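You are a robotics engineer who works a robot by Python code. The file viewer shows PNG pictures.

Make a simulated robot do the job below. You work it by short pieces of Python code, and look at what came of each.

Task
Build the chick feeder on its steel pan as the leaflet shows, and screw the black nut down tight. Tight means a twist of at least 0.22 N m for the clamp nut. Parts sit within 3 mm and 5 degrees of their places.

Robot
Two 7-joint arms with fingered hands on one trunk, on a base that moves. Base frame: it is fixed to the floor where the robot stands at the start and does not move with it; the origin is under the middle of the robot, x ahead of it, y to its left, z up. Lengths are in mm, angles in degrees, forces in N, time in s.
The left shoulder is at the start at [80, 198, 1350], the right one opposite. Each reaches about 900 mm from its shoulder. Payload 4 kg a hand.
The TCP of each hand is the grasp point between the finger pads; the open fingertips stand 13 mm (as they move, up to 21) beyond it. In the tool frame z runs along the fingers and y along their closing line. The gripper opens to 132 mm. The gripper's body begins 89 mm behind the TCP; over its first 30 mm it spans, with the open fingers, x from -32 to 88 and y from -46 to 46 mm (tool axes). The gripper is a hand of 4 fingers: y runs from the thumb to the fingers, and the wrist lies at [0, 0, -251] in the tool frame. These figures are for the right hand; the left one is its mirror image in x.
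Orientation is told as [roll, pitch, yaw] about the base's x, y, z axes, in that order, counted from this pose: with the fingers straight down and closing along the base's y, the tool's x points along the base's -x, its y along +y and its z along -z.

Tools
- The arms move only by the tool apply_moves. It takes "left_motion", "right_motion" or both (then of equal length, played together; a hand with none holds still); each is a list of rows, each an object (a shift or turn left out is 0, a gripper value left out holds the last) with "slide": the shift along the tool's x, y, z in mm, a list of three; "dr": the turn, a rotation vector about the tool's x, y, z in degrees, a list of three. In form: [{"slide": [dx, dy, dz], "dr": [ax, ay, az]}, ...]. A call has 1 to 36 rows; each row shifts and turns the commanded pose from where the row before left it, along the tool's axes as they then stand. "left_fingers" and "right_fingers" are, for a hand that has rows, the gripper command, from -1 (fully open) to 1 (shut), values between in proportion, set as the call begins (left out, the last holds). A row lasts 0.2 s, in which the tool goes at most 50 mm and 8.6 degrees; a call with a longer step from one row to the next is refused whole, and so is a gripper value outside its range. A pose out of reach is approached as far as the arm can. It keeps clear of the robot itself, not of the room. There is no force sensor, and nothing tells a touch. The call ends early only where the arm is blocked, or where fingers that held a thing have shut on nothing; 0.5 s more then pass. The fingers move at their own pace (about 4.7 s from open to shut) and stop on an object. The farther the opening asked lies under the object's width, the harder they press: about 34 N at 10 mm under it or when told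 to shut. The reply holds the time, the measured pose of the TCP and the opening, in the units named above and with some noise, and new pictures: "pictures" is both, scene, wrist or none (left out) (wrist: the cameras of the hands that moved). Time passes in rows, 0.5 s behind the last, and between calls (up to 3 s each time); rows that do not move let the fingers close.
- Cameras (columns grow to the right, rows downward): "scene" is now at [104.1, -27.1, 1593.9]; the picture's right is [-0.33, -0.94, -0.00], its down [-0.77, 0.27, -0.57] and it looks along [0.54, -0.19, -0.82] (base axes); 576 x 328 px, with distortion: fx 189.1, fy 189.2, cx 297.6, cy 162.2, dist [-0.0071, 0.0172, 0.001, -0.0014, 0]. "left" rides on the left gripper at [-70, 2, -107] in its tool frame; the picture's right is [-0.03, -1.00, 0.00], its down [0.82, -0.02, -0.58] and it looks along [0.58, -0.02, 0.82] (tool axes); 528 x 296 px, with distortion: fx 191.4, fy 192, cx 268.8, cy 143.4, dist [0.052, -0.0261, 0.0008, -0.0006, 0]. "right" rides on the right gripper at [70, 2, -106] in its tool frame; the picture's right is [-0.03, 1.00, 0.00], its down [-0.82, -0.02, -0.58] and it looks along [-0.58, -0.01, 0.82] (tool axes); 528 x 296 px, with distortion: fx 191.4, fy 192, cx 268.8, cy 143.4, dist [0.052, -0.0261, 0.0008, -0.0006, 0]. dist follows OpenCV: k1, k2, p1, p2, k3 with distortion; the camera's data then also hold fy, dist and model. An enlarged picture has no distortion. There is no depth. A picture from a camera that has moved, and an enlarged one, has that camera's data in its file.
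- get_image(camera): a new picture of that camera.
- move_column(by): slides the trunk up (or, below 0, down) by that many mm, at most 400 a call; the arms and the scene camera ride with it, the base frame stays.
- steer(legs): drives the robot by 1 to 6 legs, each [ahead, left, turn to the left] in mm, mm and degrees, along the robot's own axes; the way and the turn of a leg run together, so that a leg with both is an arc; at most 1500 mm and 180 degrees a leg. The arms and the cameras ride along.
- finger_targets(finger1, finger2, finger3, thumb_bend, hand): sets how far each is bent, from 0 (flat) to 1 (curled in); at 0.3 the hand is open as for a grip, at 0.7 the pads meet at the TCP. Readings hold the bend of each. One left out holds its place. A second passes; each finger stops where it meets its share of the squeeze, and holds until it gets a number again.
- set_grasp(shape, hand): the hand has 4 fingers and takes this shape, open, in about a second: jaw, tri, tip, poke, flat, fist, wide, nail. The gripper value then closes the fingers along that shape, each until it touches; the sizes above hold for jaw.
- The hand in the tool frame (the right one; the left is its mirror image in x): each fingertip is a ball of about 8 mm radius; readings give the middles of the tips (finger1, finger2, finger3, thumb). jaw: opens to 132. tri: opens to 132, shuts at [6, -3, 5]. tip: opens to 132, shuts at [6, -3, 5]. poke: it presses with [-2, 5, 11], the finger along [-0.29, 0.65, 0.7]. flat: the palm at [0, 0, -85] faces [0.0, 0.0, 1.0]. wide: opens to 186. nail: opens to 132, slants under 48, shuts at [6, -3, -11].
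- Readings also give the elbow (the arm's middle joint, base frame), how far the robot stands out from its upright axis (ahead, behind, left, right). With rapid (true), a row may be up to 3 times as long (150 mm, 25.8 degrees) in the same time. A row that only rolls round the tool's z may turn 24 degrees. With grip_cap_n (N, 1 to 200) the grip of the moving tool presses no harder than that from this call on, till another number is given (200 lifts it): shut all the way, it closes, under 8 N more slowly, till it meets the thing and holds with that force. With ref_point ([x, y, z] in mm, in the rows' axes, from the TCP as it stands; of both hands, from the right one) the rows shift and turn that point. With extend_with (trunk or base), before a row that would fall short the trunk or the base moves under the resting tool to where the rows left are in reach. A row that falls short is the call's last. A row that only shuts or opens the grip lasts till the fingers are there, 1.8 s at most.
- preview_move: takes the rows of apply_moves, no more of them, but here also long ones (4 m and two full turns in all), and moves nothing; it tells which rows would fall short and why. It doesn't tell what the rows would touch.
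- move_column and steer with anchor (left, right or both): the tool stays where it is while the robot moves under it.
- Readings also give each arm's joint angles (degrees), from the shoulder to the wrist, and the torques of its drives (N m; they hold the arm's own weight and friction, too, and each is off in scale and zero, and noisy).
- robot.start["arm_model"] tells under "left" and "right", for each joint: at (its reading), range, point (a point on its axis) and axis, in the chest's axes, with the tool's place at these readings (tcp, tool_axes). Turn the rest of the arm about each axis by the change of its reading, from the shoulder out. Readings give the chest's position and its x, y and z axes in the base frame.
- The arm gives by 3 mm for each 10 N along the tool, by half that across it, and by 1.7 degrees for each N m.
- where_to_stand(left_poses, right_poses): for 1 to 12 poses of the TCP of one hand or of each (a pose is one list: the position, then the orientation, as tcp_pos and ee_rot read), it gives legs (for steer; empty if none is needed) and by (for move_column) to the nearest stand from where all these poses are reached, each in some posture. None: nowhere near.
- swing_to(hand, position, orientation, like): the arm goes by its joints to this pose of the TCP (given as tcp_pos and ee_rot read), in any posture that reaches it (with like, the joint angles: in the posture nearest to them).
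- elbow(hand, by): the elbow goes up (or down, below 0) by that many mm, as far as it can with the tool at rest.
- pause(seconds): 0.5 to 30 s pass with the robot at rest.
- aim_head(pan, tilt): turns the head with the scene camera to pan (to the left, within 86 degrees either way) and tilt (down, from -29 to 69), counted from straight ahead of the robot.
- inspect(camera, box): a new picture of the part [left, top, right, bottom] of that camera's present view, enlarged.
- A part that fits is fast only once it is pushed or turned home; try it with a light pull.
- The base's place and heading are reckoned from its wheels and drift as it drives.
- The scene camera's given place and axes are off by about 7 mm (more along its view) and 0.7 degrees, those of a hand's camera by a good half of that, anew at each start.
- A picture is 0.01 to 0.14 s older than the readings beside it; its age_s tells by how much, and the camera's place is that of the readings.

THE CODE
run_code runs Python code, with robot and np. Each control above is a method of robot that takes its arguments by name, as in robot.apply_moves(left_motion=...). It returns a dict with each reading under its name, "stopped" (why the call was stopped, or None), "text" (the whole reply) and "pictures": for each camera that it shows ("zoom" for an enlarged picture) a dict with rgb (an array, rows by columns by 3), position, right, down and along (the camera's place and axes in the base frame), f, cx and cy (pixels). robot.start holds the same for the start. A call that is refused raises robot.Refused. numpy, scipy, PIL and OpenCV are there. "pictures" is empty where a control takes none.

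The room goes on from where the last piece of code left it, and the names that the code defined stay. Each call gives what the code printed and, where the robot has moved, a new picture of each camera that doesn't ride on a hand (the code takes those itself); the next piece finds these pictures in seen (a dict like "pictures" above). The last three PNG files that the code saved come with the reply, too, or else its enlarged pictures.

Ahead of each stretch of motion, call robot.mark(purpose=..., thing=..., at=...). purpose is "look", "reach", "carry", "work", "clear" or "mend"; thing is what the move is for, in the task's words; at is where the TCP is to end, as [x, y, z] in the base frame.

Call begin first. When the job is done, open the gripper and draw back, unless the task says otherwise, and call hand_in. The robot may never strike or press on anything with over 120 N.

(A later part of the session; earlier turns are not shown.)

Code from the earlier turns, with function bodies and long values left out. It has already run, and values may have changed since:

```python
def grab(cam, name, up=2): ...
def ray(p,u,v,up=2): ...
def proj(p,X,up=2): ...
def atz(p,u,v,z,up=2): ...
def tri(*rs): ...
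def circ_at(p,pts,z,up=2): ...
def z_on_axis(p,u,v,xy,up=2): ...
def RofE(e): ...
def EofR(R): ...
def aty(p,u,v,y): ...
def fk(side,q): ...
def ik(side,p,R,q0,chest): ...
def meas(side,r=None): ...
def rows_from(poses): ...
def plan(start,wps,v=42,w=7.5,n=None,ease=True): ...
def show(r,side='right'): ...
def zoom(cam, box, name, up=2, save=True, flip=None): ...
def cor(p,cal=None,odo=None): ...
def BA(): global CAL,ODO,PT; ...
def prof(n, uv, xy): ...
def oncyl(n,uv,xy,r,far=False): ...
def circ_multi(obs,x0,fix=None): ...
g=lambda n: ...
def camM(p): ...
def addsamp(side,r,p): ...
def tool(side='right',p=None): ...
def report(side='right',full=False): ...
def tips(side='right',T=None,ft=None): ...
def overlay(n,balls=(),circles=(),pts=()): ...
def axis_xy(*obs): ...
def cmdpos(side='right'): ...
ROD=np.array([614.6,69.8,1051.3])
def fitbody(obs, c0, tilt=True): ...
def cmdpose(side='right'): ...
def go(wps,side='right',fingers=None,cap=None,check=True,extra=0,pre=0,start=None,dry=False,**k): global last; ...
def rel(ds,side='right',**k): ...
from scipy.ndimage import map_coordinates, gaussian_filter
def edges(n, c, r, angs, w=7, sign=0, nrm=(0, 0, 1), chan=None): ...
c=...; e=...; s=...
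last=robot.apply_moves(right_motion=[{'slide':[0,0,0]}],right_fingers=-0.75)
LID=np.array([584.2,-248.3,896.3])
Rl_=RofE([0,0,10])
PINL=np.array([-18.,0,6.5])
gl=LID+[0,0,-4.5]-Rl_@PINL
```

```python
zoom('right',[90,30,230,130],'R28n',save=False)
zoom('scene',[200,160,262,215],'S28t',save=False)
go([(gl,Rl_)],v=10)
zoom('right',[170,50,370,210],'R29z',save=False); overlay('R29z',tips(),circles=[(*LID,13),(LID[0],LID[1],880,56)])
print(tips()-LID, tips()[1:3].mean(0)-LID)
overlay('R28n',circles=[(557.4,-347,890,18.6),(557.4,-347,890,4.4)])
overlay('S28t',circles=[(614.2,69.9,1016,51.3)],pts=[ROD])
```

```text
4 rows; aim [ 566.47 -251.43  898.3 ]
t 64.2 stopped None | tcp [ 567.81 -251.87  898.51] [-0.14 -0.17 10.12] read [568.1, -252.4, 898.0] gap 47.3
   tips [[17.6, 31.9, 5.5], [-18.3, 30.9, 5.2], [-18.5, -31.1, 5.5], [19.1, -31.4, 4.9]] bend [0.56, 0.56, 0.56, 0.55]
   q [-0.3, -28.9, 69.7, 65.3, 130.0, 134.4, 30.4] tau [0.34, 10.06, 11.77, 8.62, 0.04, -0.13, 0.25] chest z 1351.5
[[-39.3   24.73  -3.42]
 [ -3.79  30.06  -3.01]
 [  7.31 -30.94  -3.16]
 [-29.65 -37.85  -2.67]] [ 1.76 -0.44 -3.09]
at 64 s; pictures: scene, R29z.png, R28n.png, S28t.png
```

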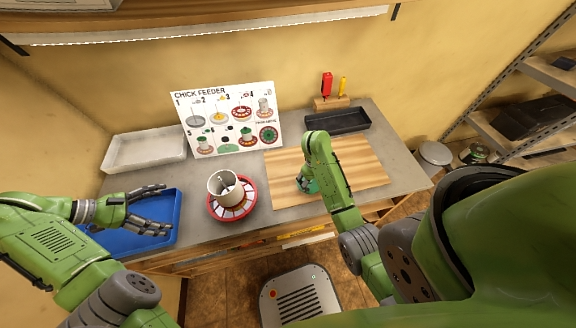

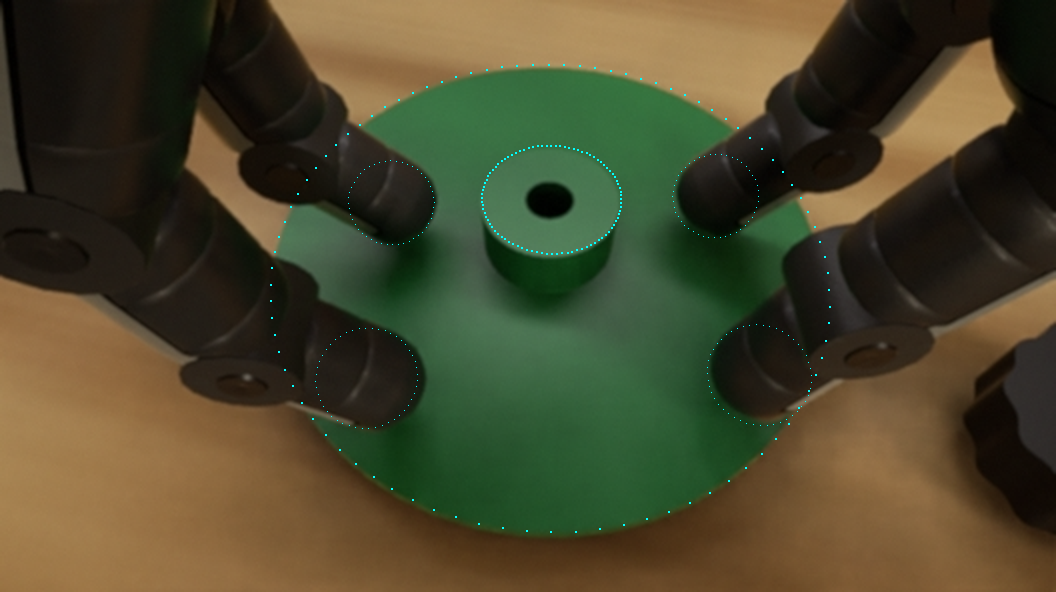

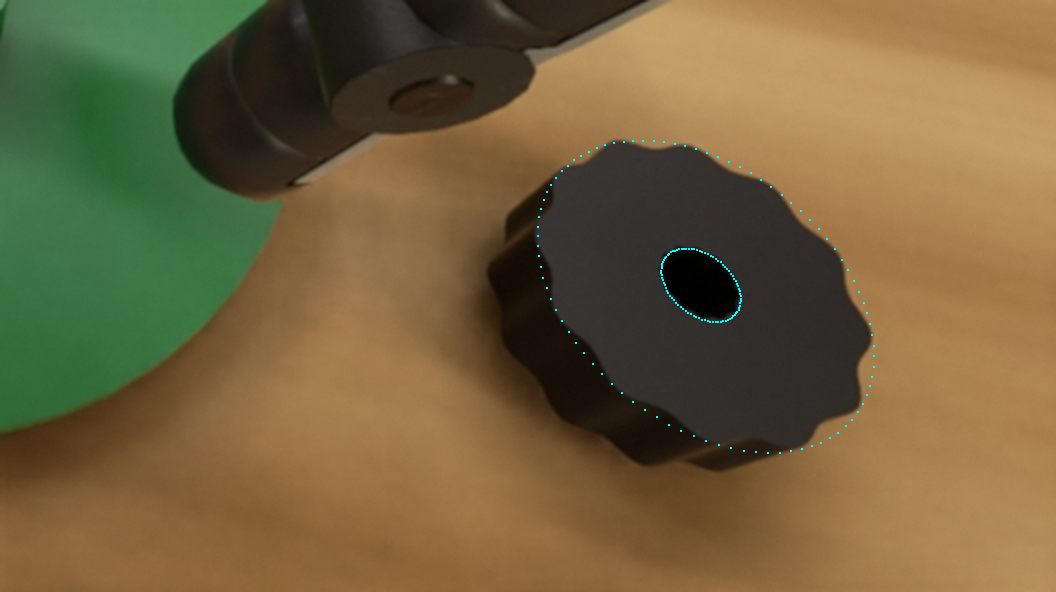

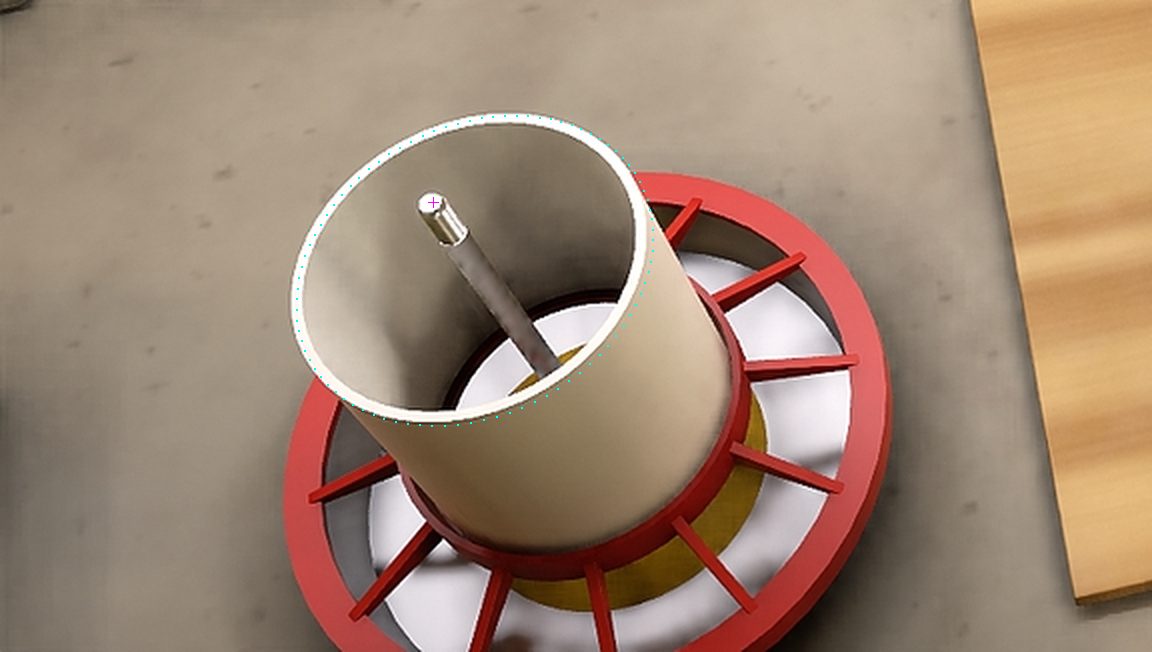

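```python
rel([[-1.6,0.3,-0.3]],v=3)
print(tips()[1:3].mean(0)-LID)
last=robot.finger_targets(finger2=0.7,finger3=0.7,hand='right'); report(); print(tips()[1:3]-LID)
zoom('right',[170,50,370,210],'R30z',save=False); overlay('R30z',tips(),circles=[(*LID,13),(LID[0],LID[1],880,56)])
```

```text
1 rows; aim [ 564.81 -251.28  898.23]
t 64.7 stopped None | tcp [ 564.5  -252.07  899.28] [-0.09 -0.22 10.11] read [564.9, -253.0, 898.1] gap 47.3
   tips [[17.6, 31.9, 5.5], [-18.3, 30.9, 5.2], [-18.5, -31.1, 5.5], [19.1, -31.4, 4.9]] bend [0.56, 0.56, 0.56, 0.55]
   q [-0.4, -29.5, 69.8, 65.9, 130.0, 134.3, 30.5] tau [-0.29, 10.31, 12.22, 8.94, -0.11, -0.01, 0.23] chest z 1351.5
[-1.55 -0.65 -2.3 ]
t 66.1 stopped None | tcp [ 564.67 -252.01  899.47] [-0.07 -0.22 10.13] read [565.0, -252.9, 898.3] gap 46.7
   tips [[17.6, 31.9, 5.5], [-18.6, 18.9, 6.6], [-18.0, -19.5, 7.4], [19.1, -31.4, 4.9]] bend [0.56, 0.62, 0.62, 0.55]
   q [-0.4, -29.4, 69.8, 65.8, 130.0, 134.4, 30.5] tau [0.12, 9.98, 11.56, 8.28, -0.04, -0.1, 0.27] chest z 1351.5
[[ -4.51  18.16  -3.39]
 [  1.65 -19.75  -4.14]]
at 66 s; pictures: scene, R30z.png
```

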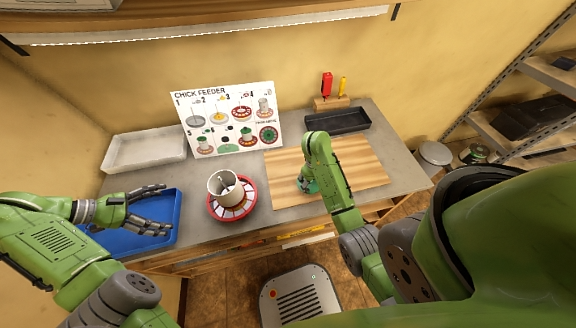

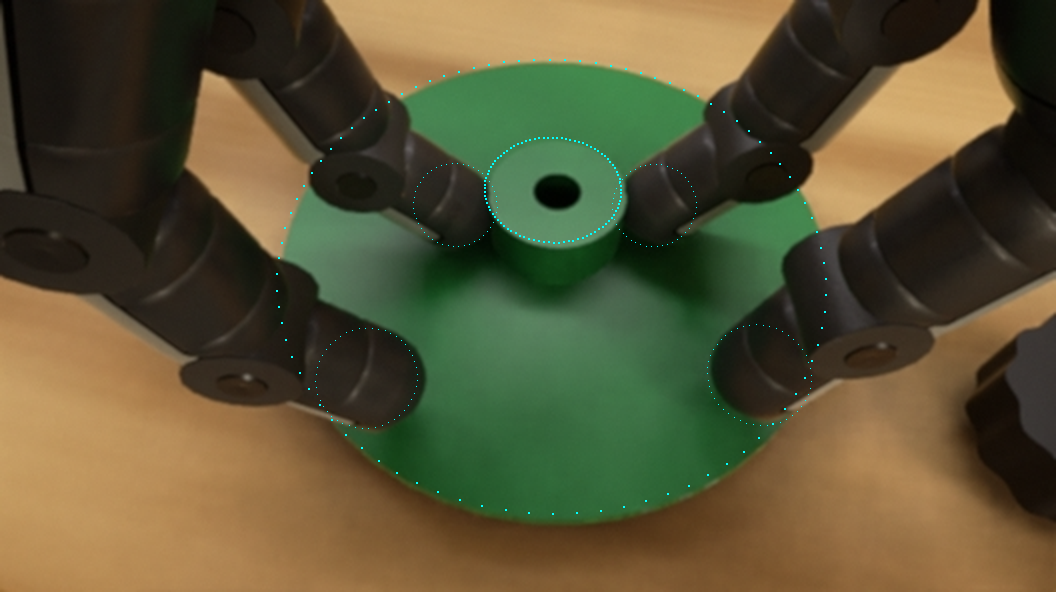

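```python
robot.mark(purpose='carry',thing='green lid',at=[596,67,1039])
rel([[0,2,45]],v=16,pre=1)
zoom('right',[170,50,370,210],'R31z')
zoom('left',[200,125,250,170],'L31z')
```

```text
5 rows; aim [ 564.93 -249.3   943.1 ]
t 67.7 stopped None | tcp [ 565.28 -249.5   944.23] [ 0.1   0.13 10.15] read [564.8, -249.9, 942.4] gap 46.7
   tips [[17.6, 31.9, 5.5], [-18.6, 18.9, 6.6], [-18.0, -18.2, 7.1], [19.1, -31.4, 4.9]] bend [0.56, 0.63, 0.62, 0.55]
   q [-0.7, -31.7, 79.1, 63.3, 123.2, 143.8, 24.0] tau [-0.18, 11.27, 12.29, 8.29, -0.07, -0.07, 0.18] chest z 1351.5
at 68 s; pictures: scene, R31z.png, L31z.png
```

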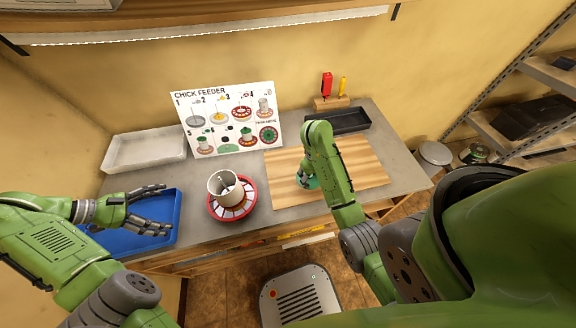

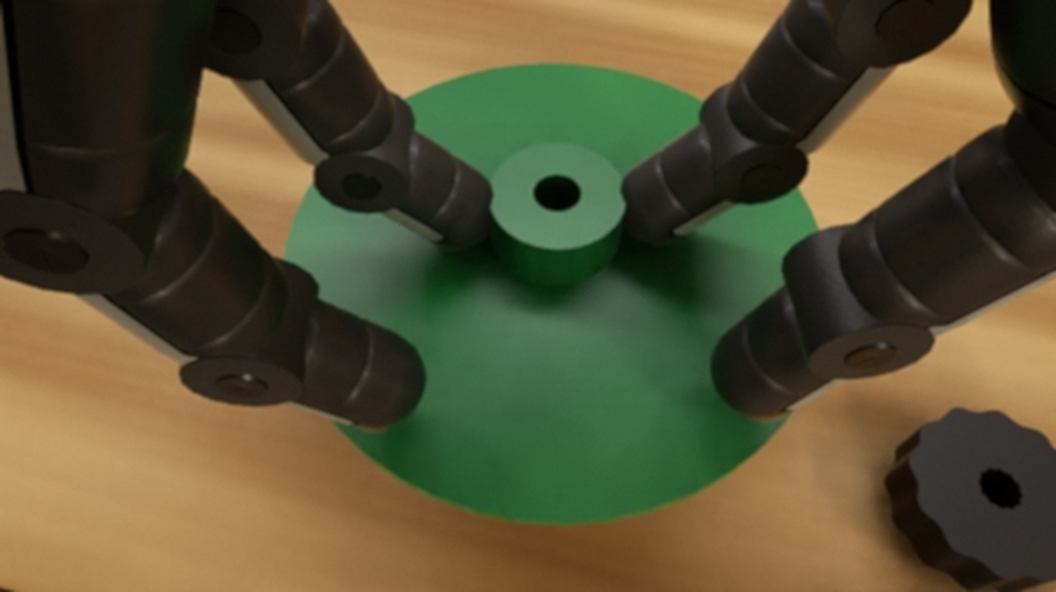

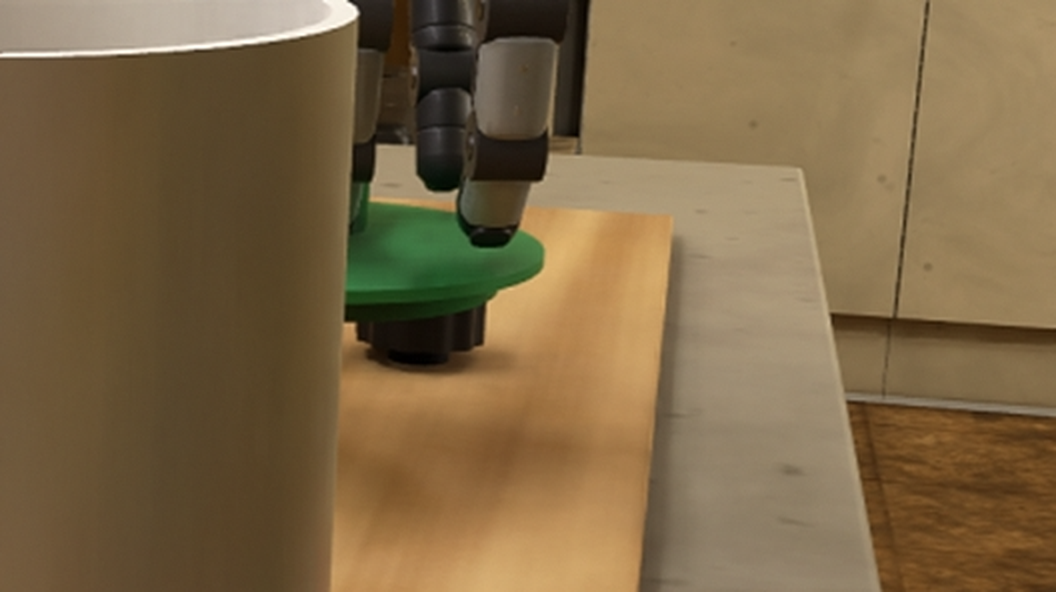

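```python
P,R=tool()
c0=P+R@np.array([-18,0,2.5])
e1=edges('R31z',c0+[0,0,-16.3],56,np.r_[np.arange(-35,60,8),np.arange(160,230,6)],w=12)
c,t,s=fitbody([('R31z',e1,56,-16.3),('R31z',[(557,142),(558,250),(505,229),(612,229),(505,163),(610,162)],13,0),('R31z',[(534,193),(581,192),(557,175),(557,211)],4.5,0)],c0,False)
print(len(e1),c,s,'in tool',R.T@(c-P)); lidT=R.T@(c-P)
tl=np.array([614.5,69.7,1090.5])-Rl_@lidT
wps=[([572,-215,1005],Rl_),([590,-70,tl[2]-8],Rl_),([594,0,tl[2]],Rl_),(tl,Rl_)]
ps=go(wps,dry=True,v=32)
print([(p+Rl_@lidT-[0,0,27]).round(0).tolist() for p,_ in ps])
go(wps,v=32)
zoom('right',[130,0,410,210],'R32z')
zoom('left',[225,160,320,225],'L32z')
zoom('scene',[190,150,262,215],'S32z')
```

```text
16 [ 584.01 -246.97  939.86] 0.13 in tool [-18.89  -0.81   4.32]
13 right hand would fall short: row 5, 6, 7 (row 5: joint 3, 6 at its end (1 is at the shoulder); short by 22.0 mm and 0.0 degrees; another posture of the arm reaches the last pose; with extend_with the robot looks for a place from which the rows are in reach)
right fingertips at the last pose, as now bent (base frame): [[573.0, 95.0, 1090.0], [611.0, 89.0, 1088.0], [617.0, 52.0, 1088.0], [583.0, 34.0, 1090.0]]
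[[584.0, -247.0, 912.0], [585.0, -241.0, 926.0], [588.0, -228.0, 952.0], [591.0, -209.0, 977.0], [595.0, -186.0, 998.0], [599.0, -158.0, 1018.0], [603.0, -127.0, 1035.0], [606.0, -95.0, 1048.0], [609.0, -63.0, 1056.0], [611.0, -30.0, 1061.0], [613.0, 3.0, 1064.0], [614.0, 36.0, 1064.0], [614.0, 60.0, 1064.0], [614.0, 70.0, 1064.0]]
NOT MOVED 13 right hand would fall short: row 5, 6, 7 (row 5: joint 3, 6 at its end (1 is at the shoulder); short by 22.0 mm and 0.0 degrees; another posture of the arm reaches the last pose; with extend_with the robot looks for a place from which the rows are in reach)
right fingertips at the last pose, as now bent (base frame): [[573.0, 95.0, 1090.0], [611.0, 89.0, 1088.0], [617.0, 52.0, 1088.0], [583.0, 34.0, 1090.0]]
Traceback (most recent call last):
  File "code58", line 11, in <module>
    go(wps,v=32)
    ~~^^^^^^^^^^
  File "code43", line 10, in go
    if 'every row is in reach' not in t: print('NOT MOVED',len(rows),t); raise RuntimeError('preview')
                                                                         ^^^^^^^^^^^^^^^^^^^^^^^^^^^^^
RuntimeError: preview
at 68 s; pictures: scene
```

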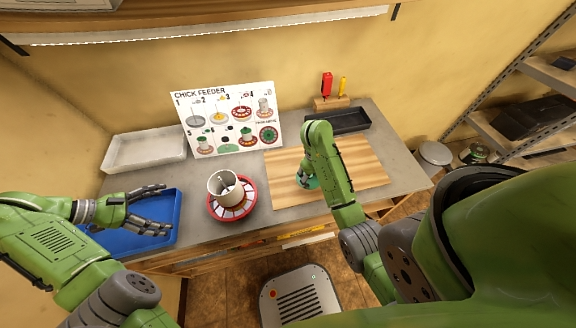

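```python
wps=[([600,-215,1000],Rl_),([638,-120,1060],Rl_),([628,-25,tl[2]-1],Rl_),(tl,Rl_)]
ps=go([(np.array(a)+[0,0,10],b) for a,b in wps],dry=True,v=30)
ps=go(wps,dry=True,v=30)
print([(p+Rl_@lidT-[0,0,27]).round(0).tolist() for p,_ in ps])
go(wps,v=30)
zoom('right',[130,0,410,210],'R32z')
zoom('left',[225,160,320,225],'L32z')
zoom('scene',[190,150,262,215],'S32z')
```

```text
14 every row is in reach
right fingertips at the last pose, as now bent (base frame): [[573.0, 95.0, 1100.0], [610.0, 89.0, 1098.0], [617.0, 52.0, 1098.0], [583.0, 34.0, 1100.0]]
14 every row is in reach
right fingertips at the last pose, as now bent (base frame): [[573.0, 95.0, 1090.0], [610.0, 89.0, 1088.0], [617.0, 52.0, 1088.0], [583.0, 34.0, 1090.0]]
[[584.0, -247.0, 912.0], [591.0, -242.0, 924.0], [604.0, -230.0, 945.0], [618.0, -214.0, 968.0], [631.0, -193.0, 986.0], [645.0, -167.0, 1003.0], [654.0, -139.0, 1018.0], [657.0, -111.0, 1032.0], [655.0, -82.0, 1046.0], [651.0, -51.0, 1058.0], [646.0, -21.0, 1063.0], [639.0, 9.0, 1063.0], [628.0, 39.0, 1063.0], [619.0, 61.0, 1063.0], [614.0, 70.0, 1064.0]]
14 rows; aim [ 595.76   67.22 1094.82]
t 70.9 stopped None | tcp [ 596.24   67.92 1095.27] [-0.04  0.19 10.06] read [596.2, 67.5, 1094.6] gap 46.7
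   tips [[17.6, 31.9, 5.5], [-18.6, 18.9, 6.6], [-18.0, -18.2, 7.1], [19.1, -31.4, 4.9]] bend [0.56, 0.63, 0.62, 0.55]
   q [-39.5, 17.3, 75.5, 24.1, 109.8, 159.7, 49.3] tau [0.27, 21.56, 13.14, 8.56, 0.08, -0.01, 0.21] chest z 1356.3
at 71 s; pictures: scene, R32z.png, L32z.png, S32z.png
```

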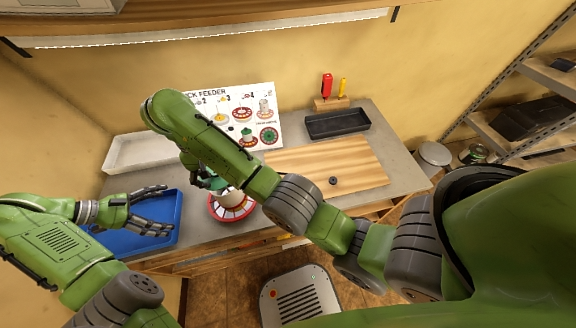

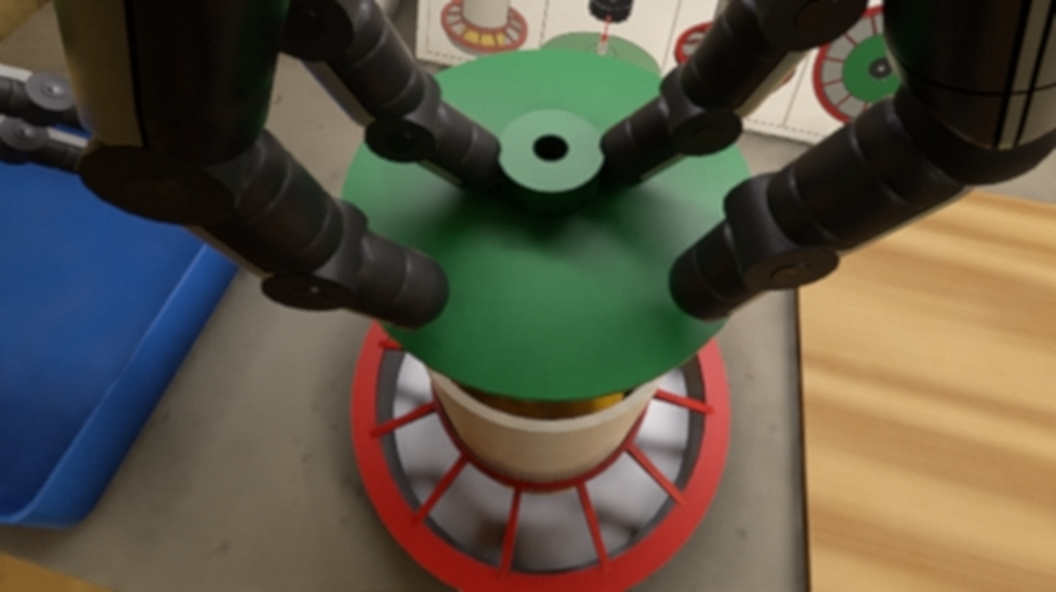

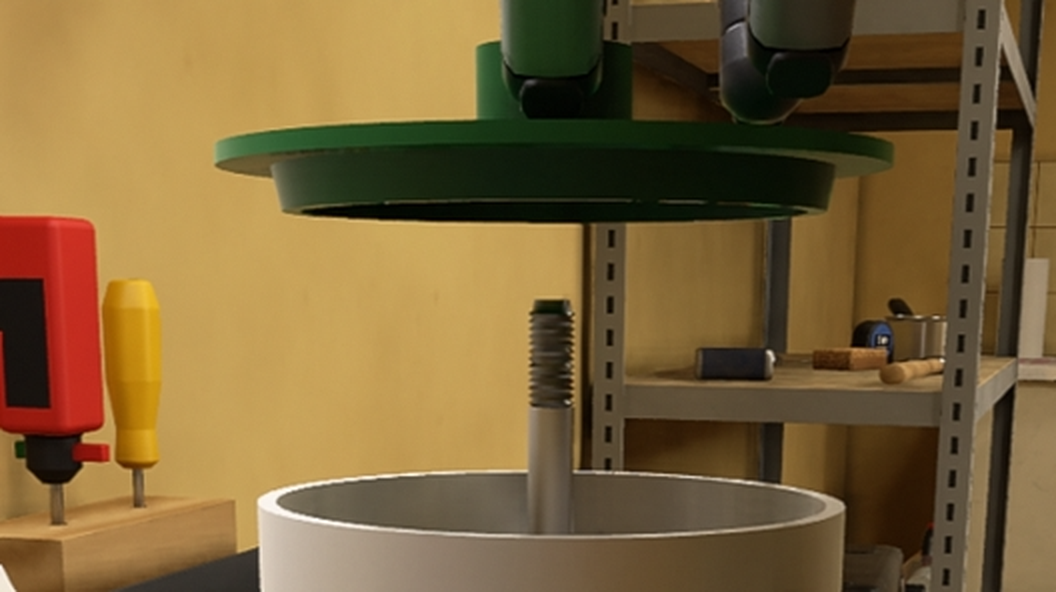

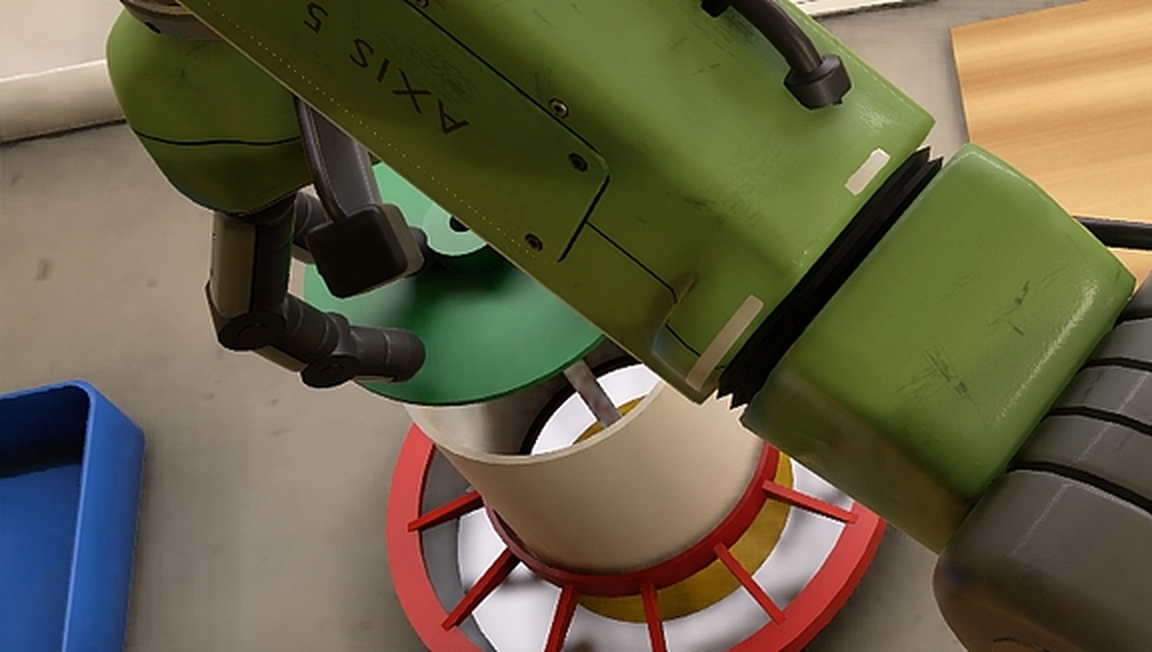

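```python
zoom('scene',[208,166,238,196],'S32y')
print('lid (L+S)',axis_xy(('L32z',(554,45)),('S32z',(461,222))),'(L+R)',axis_xy(('L32z',(554,45)),('R32z',(550.5,148))))
print('lid plate',axis_xy(('L32z',(554.5,160)),('R32z',(550.5,148))))
print('rod (L+S)',axis_xy(('L32z',(552,299)),('S32z',(579,373))),axis_xy(('L32z',(550,530)),('S32z',(609,419))))
e=edges('R32z',[614.3,70,1017],51.3,np.arange(135,250,5),sign=-1,w=6); print(len(e),fitbody([('R32z',e,51.3,0),('L32z',[(258,503),(846,507),(550,539)],51.3,0)],[614.3,70,1017],False))
e=edges('R32z',[615,70,895.8],100,np.r_[np.arange(80,160,5),np.arange(220,300,5)],w=6); print(len(e),fitbody([('R32z',e,100,0)],[615,70,895.8],False))
print([prof('L32z',uv,ROD) for uv in [(215,160),(894,163),(281,211),(828,211),(272,170),(836,170),(276,503),(828,507)]])
```

```text
lid (L+S) (array([613.08,  72.38]), array([1090.42, 1093.13]), array([ 0., -0.])) (L+R) (array([613.51,  70.27]), array([1090.69, 1092.68]), array([-0., -0.]))
lid plate (array([613.31,  70.25]), array([1072.71, 1092.92]), array([-0.,  0.]))
rod (L+S) (array([613.71,  69.71]), array([1050.23,  984.02]), array([ 0., -0.])) (array([613.66,  70.48]), array([1010.95,  945.63]), array([0., 0.]))
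20 (array([ 614.91,   69.35, 1016.86]), array([0., 0.]), 0.53)
30 (array([615.19,  69.93, 897.24]), array([0., 0.]), 0.25)
[array([ -55.49, 1072.31]), array([  58.02, 1072.73]), array([ -44.74, 1064.24]), array([  47.3 , 1064.95]), array([ -46.04, 1070.8 ]), array([  48.35, 1071.54]), array([ -47.18, 1015.26]), array([  49.54, 1015.19])]
at 71 s; pictures: S32y.png
```

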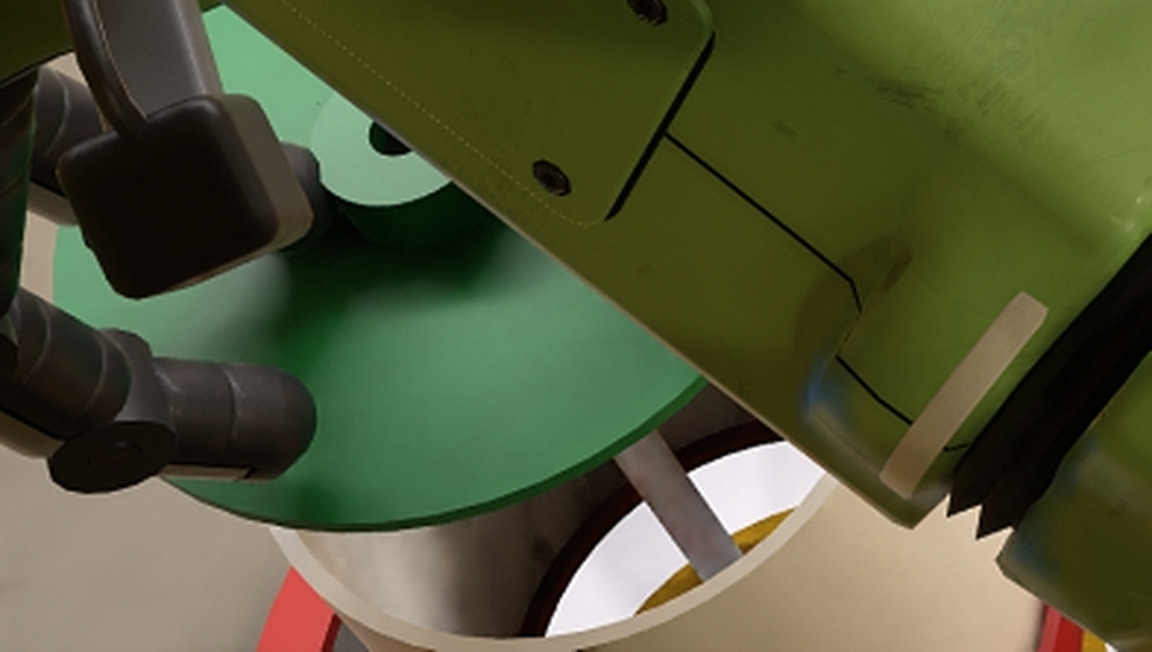

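```python
a=axis_xy(('L32z',(554,45)),('S32y',(398,130))); b=axis_xy(('L32z',(552,299)),('S32y',(636,444))); c_=axis_xy(('L32z',(550,530)),('S32y',(722,568)))
print(a,b,c_,sep='\n')
assert np.linalg.norm(a[0]-b[0])<2
rel([[0.4,-0.3,-18]],v=6)
zoom('right',[130,0,410,210],'R33z')
zoom('left',[225,160,320,225],'L33z')
zoom('scene',[208,168,238,198],'S33y')
```

```text
(array([613.23,  71.65]), array([1090.51, 1093.44]), array([-0.,  0.]))
(array([613.66,  69.93]), array([1050.23,  990.26]), array([ 0., -0.]))
(array([613.72,  70.2 ]), array([1010.91,  941.92]), array([ 0., -0.]))
4 rows; aim [ 596.27   66.86 1076.69]
t 72.1 stopped None | tcp [ 597.88   67.39 1076.92] [ 0.08  0.14 10.08] read [598.7, 68.0, 1076.2] gap 46.7
   tips [[17.6, 31.9, 5.5], [-18.6, 18.9, 6.6], [-18.0, -18.2, 7.1], [19.1, -31.4, 4.9]] bend [0.56, 0.63, 0.62, 0.55]
   q [-39.4, 16.0, 72.1, 28.3, 111.5, 157.8, 50.9] tau [-0.42, 22.2, 13.42, 8.18, 0.01, -0.01, 0.25] chest z 1356.4
at 72 s; pictures: scene, R33z.png, L33z.png, S33y.png
```

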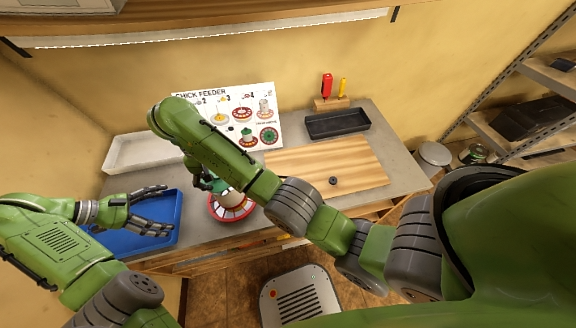

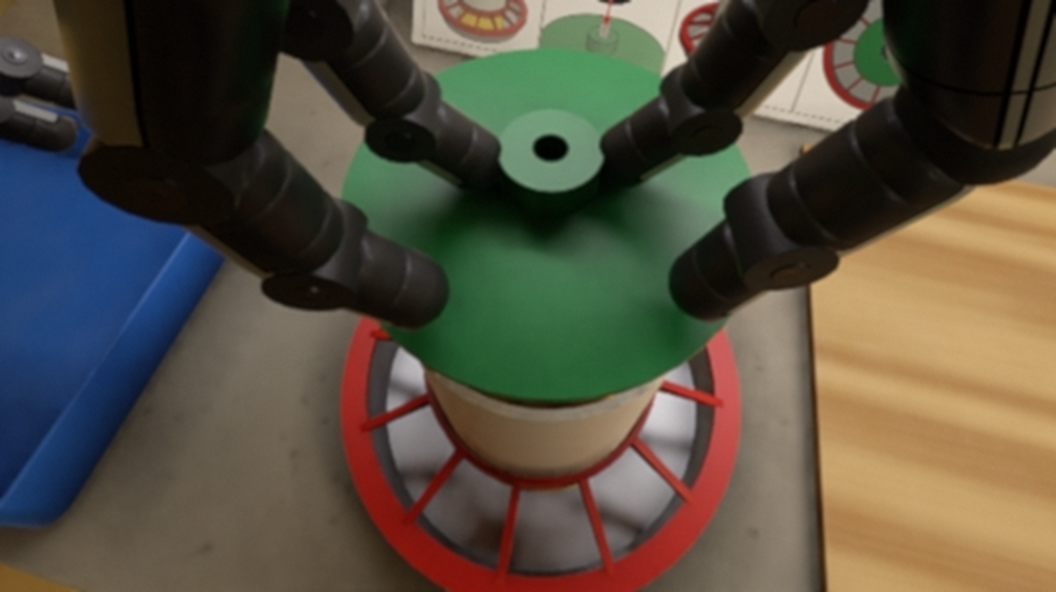

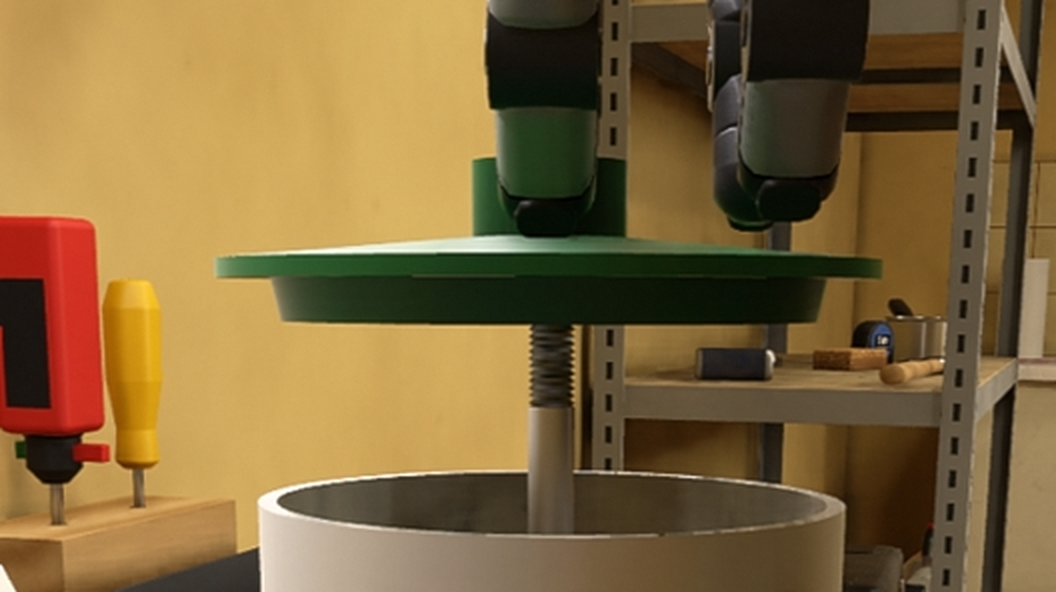

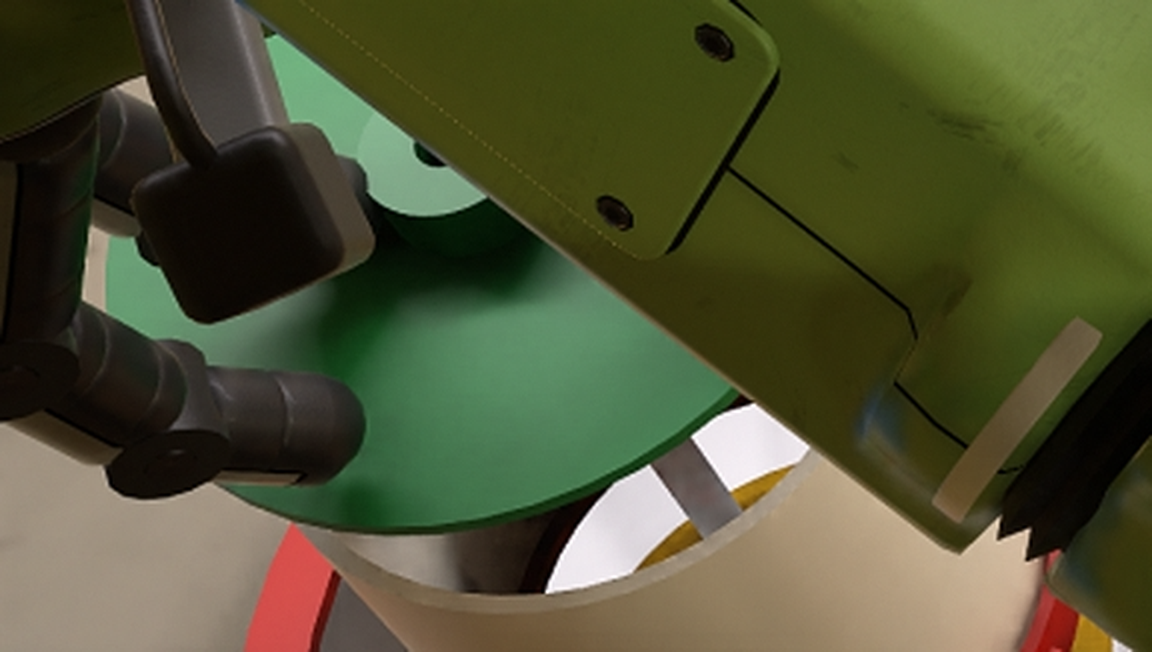

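```python
print('lid (L+S)',axis_xy(('L33z',(550,160)),('S33y',(442,141))),'(L+R)',axis_xy(('L33z',(550,160)),('R33z',(550.5,148))))
print('rod (L+S)',axis_xy(('L33z',(552,340)),('S33y',(671,450))),axis_xy(('L33z',(550,530)),('S33y',(722,524))),axis_xy(('L32z',(552,299)),('S28t',(431,203))))
e=edges('R33z',[615,70,896.5],100,np.r_[np.arange(80,160,5),np.arange(220,300,5)],w=6); print('grille',len(e),fitbody([('R33z',e,100,0)],[615,70,895.8],False))
for n in ['R26z','R27z']:
    e=edges(n,[615,70,896.5],100,np.r_[np.arange(90,150,4),np.arange(265,325,4)],w=6); cg=fitbody([(n,e,100,0)],[615,70,895.8],False); print(n,len(e),cg)
print('rod vs grille R26',[prof('R26z',uv,cg[0]) for uv in [(558,47),(553,145),(541,390)]])
e=edges('S33y',[614,71,1075],13,np.arange(70,215,8),w=12); print(len(e),fitbody([('S33y',e,13.1,0),('L33z',[(472,160),(628,160)],13.1,0)],[614,71,1074],False))
```

```text
lid (L+S) (array([613.9 ,  71.32]), array([1072.63, 1076.25]), array([ 0., -0.])) (L+R) (array([614.24,  69.67]), array([1072.74, 1075.46]), array([-0., -0.]))
rod (L+S) (array([613.65,  69.96]), array([1043.39,  971.41]), array([ 0., -0.])) (array([613.76,  70.2 ]), array([1010.86,  941.81]), array([ 0., -0.])) (array([613.64,  70.01]), array([1050.23, 1053.06]), array([ 0., -0.]))
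grille 30 (array([616.04,  70.03, 896.67]), array([0., 0.]), 0.17)
R26z 27 (array([613.97,  70.14, 895.62]), array([0., 0.]), 0.54)
R27z 28 (array([615.39,  69.87, 895.78]), array([0., 0.]), 0.45)
rod vs grille R26 [array([  -0.3 , 1049.71]), array([  -0.25, 1028.45]), array([  0.18, 921.12])]
15 (array([ 615.65,   70.94, 1073.37]), array([0., 0.]), 0.45)
at 72 s; pictures: none, as the robot has not moved
```

```python
rel([[-0.1,-0.5,-3],[-0.1,-0.5,-11]],v=4)
zoom('right',[130,0,410,210],'R34z')
zoom('left',[225,160,320,225],'L34z')
```

```text
4 rows; aim [ 596.14   66.41 1065.69]
t 73.2 stopped None | tcp [ 596.76   67.89 1064.8 ] [ 0.01  0.16 10.12] read [597.7, 67.5, 1064.8] gap 46.7
   tips [[17.6, 31.9, 5.5], [-18.6, 18.9, 6.6], [-18.0, -18.2, 7.1], [19.1, -31.4, 4.9]] bend [0.56, 0.63, 0.62, 0.55]
   q [-39.3, 14.4, 72.7, 27.1, 116.9, 151.7, 56.2] tau [-0.09, 21.1, 13.27, 8.98, 0.03, -0.03, 0.24] chest z 1360.4
at 73 s; pictures: scene, R34z.png, L34z.png
```

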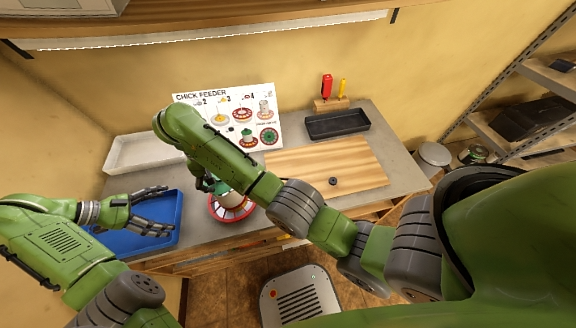

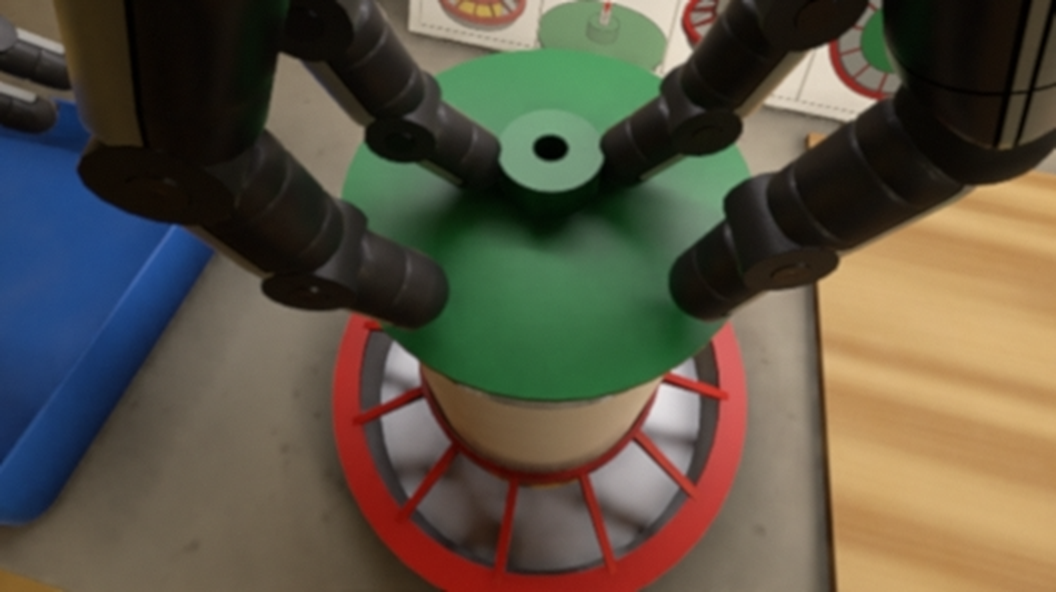

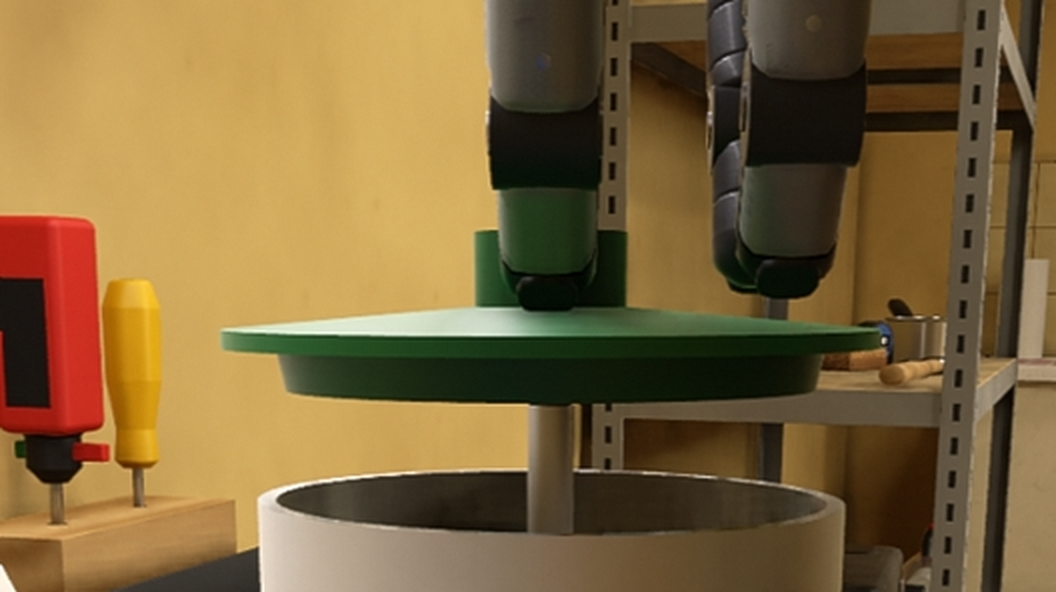

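```python
dz=prof('L34z',(221,346),ROD)[1]-prof('L34z',(259,503),ROD)[1]; print(dz)
rel([[0,0,-dz-0.6]],v=7)
zoom('right',[170,50,370,210],'R35z')
zoom('left',[225,145,320,210],'L35z')
```

```text
26.7827962607588
6 rows; aim [ 596.16   66.33 1038.31]
t 74.7 stopped None | tcp [ 597.59   66.8  1040.7 ] [ 0.09  0.25 10.11] read [597.7, 65.8, 1038.8] gap 46.7
   tips [[17.6, 31.9, 5.5], [-18.6, 18.9, 6.6], [-18.0, -18.2, 7.1], [19.1, -31.4, 4.9]] bend [0.56, 0.63, 0.63, 0.55]
   q [-39.3, 12.9, 68.2, 31.8, 119.7, 148.3, 58.9] tau [-0.13, 20.65, 13.56, 8.99, 0.03, -0.15, 0.24] chest z 1360.4
at 75 s; pictures: scene, R35z.png, L35z.png
```

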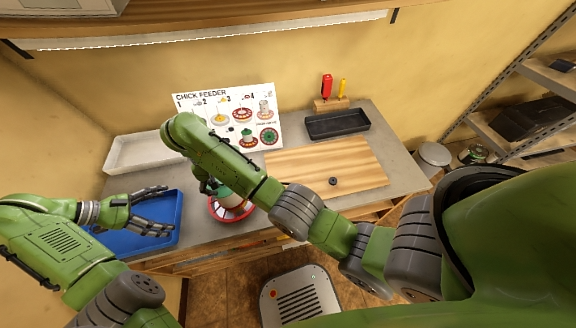

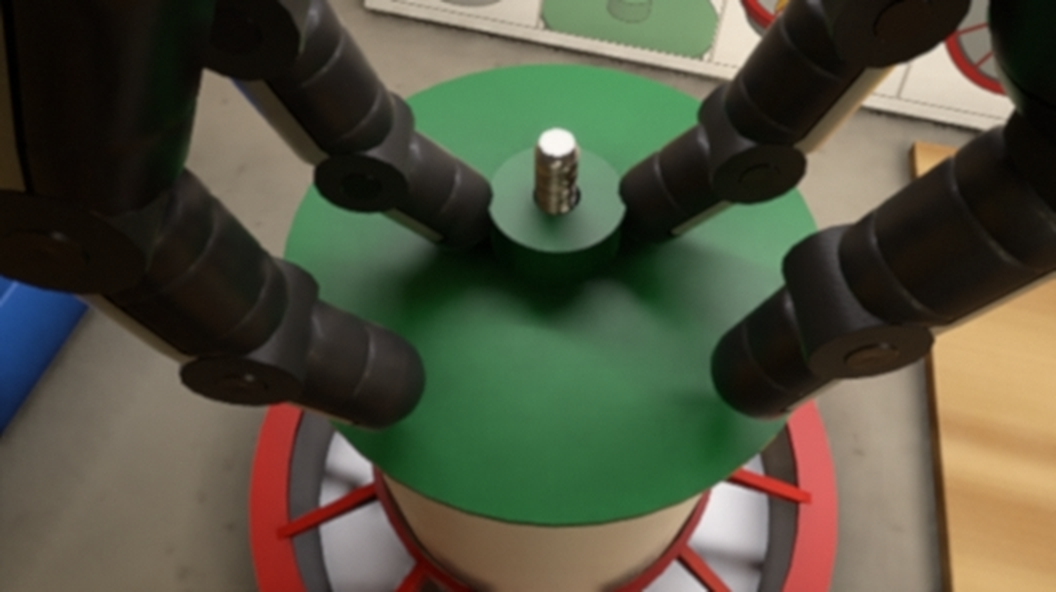

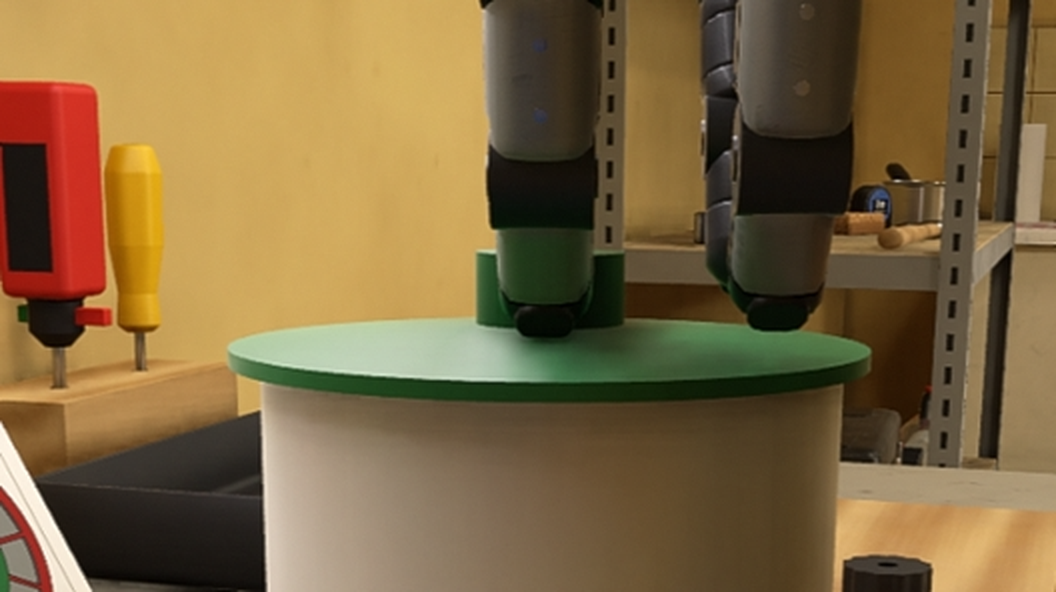

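```python
NUT=np.array([557.4,-347,890.])
az=[np.degrees(np.arctan2(*(atz(cor('R28n'),*uv,890)-NUT)[1::-1]))%30 for uv in [(872,335),(617,141),(688,146),(768,183),(838,252),(861,403),(800,447)]]; print(np.round(az,1))
robot.mark(purpose='clear',thing='green lid',at=[596,60,1078])
last=robot.apply_moves(right_motion=[{'slide':[0,0,0]}],right_fingers=0.28); report()
zoom('left',[225,145,320,210],'L36z')
P,R,_=cmdpose()
for yw in (170,180,190):
    q,e=ik('right',NUT,RofE([0,0,yw]),np.r_[last['right_joint angles'][:6],-150],np.array([126.5,-58,1360])); print(yw,q.round(0),round(e,1))
```

```text
[19.8 18.3 20.7 21.2 20.4 21.8 20.1]
t 76.1 stopped None | tcp [ 597.63   66.65 1040.82] [ 0.06  0.23 10.11] read [597.7, 65.7, 1038.8] gap 48.0
   tips [[17.6, 31.4, 4.7], [-17.7, 32.0, 5.1], [-17.9, -31.6, 4.2], [19.0, -31.7, 5.5]] bend [0.55, 0.55, 0.55, 0.55]
   q [-39.3, 12.9, 68.2, 31.7, 119.7, 148.3, 58.9] tau [-0.12, 21.25, 13.42, 8.43, 0.01, 0.0, 0.22] chest z 1360.4
170 [  15.  -25.   63.   67.  132.  132. -143.] 0.0
180 [  15.  -26.   65.   65.  132.  131. -153.] 0.0
190 [  15.  -27.   67.   64.  133.  130. -162.] 0.0
at 76 s; pictures: scene, L36z.png
```

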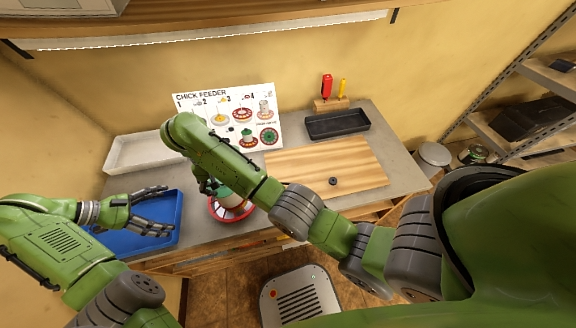

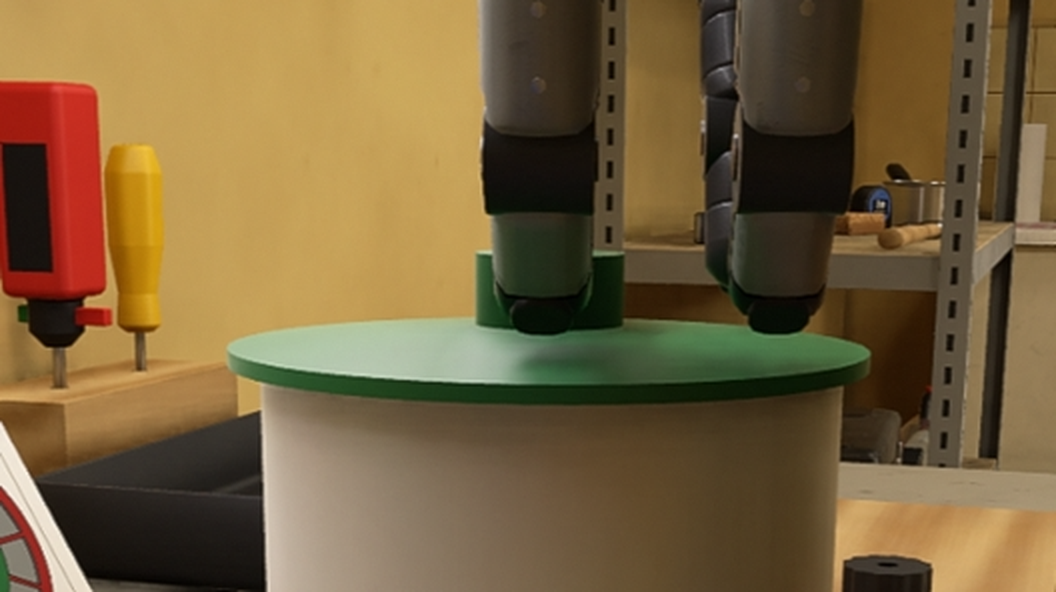

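```python
Rn=RofE([0,0,170.3]); gn=NUT+[0,0,-0.7]
robot.mark(purpose='reach',thing='black nut',at=gn.round(0).tolist())
wps=[(P+[0,0,36],RofE([0,0,14])),([615,-30,1070],RofE([0,0,48])),([605,-180,1000],RofE([0,0,108])),(gn+[0,0,30],Rn)]
ps=go(wps,dry=True,v=26); print([p.round(0).tolist() for p,_ in ps[:9]])
go(wps,v=26,fingers=0.3)
zoom('right',[170,20,370,180],'R37z',save=False); overlay('R37z',tips(),circles=[(*NUT,18.6),(*NUT,4.4)])
zoom('left',[240,160,300,200],'L37z')
zoom('scene',[200,160,262,215],'S37z')
```

```text
23 every row is in reach
right fingertips at the last pose, as now bent (base frame): [[570.0, -381.0, 915.0], [535.0, -375.0, 914.0], [545.0, -312.0, 914.0], [582.0, -319.0, 915.0]]
[[596.0, 67.0, 1038.0], [596.0, 67.0, 1054.0], [596.0, 67.0, 1074.0], [599.0, 58.0, 1074.0], [604.0, 35.0, 1073.0], [611.0, 6.0, 1072.0], [615.0, -21.0, 1071.0], [615.0, -43.0, 1068.0], [614.0, -63.0, 1063.0]]
23 rows; aim [ 557.4 -347.   919.3]
t 81.9 stopped None | tcp [ 558.97 -346.44  919.77] [ -0.06   0.27 170.25] read [558.3, -345.0, 921.1] gap 46.7
   tips [[18.3, 30.8, 5.4], [-19.0, 30.7, 5.7], [-18.5, -31.5, 4.9], [18.7, -30.5, 4.9]] bend [0.56, 0.56, 0.56, 0.56]
   q [14.7, -39.2, 96.1, 42.7, 137.3, 123.3, -137.6] tau [-0.07, 9.77, 12.45, 8.69, 0.09, -0.09, 0.21] chest z 1347.2
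at 82 s; pictures: scene, R37z.png, L37z.png, S37z.png
```

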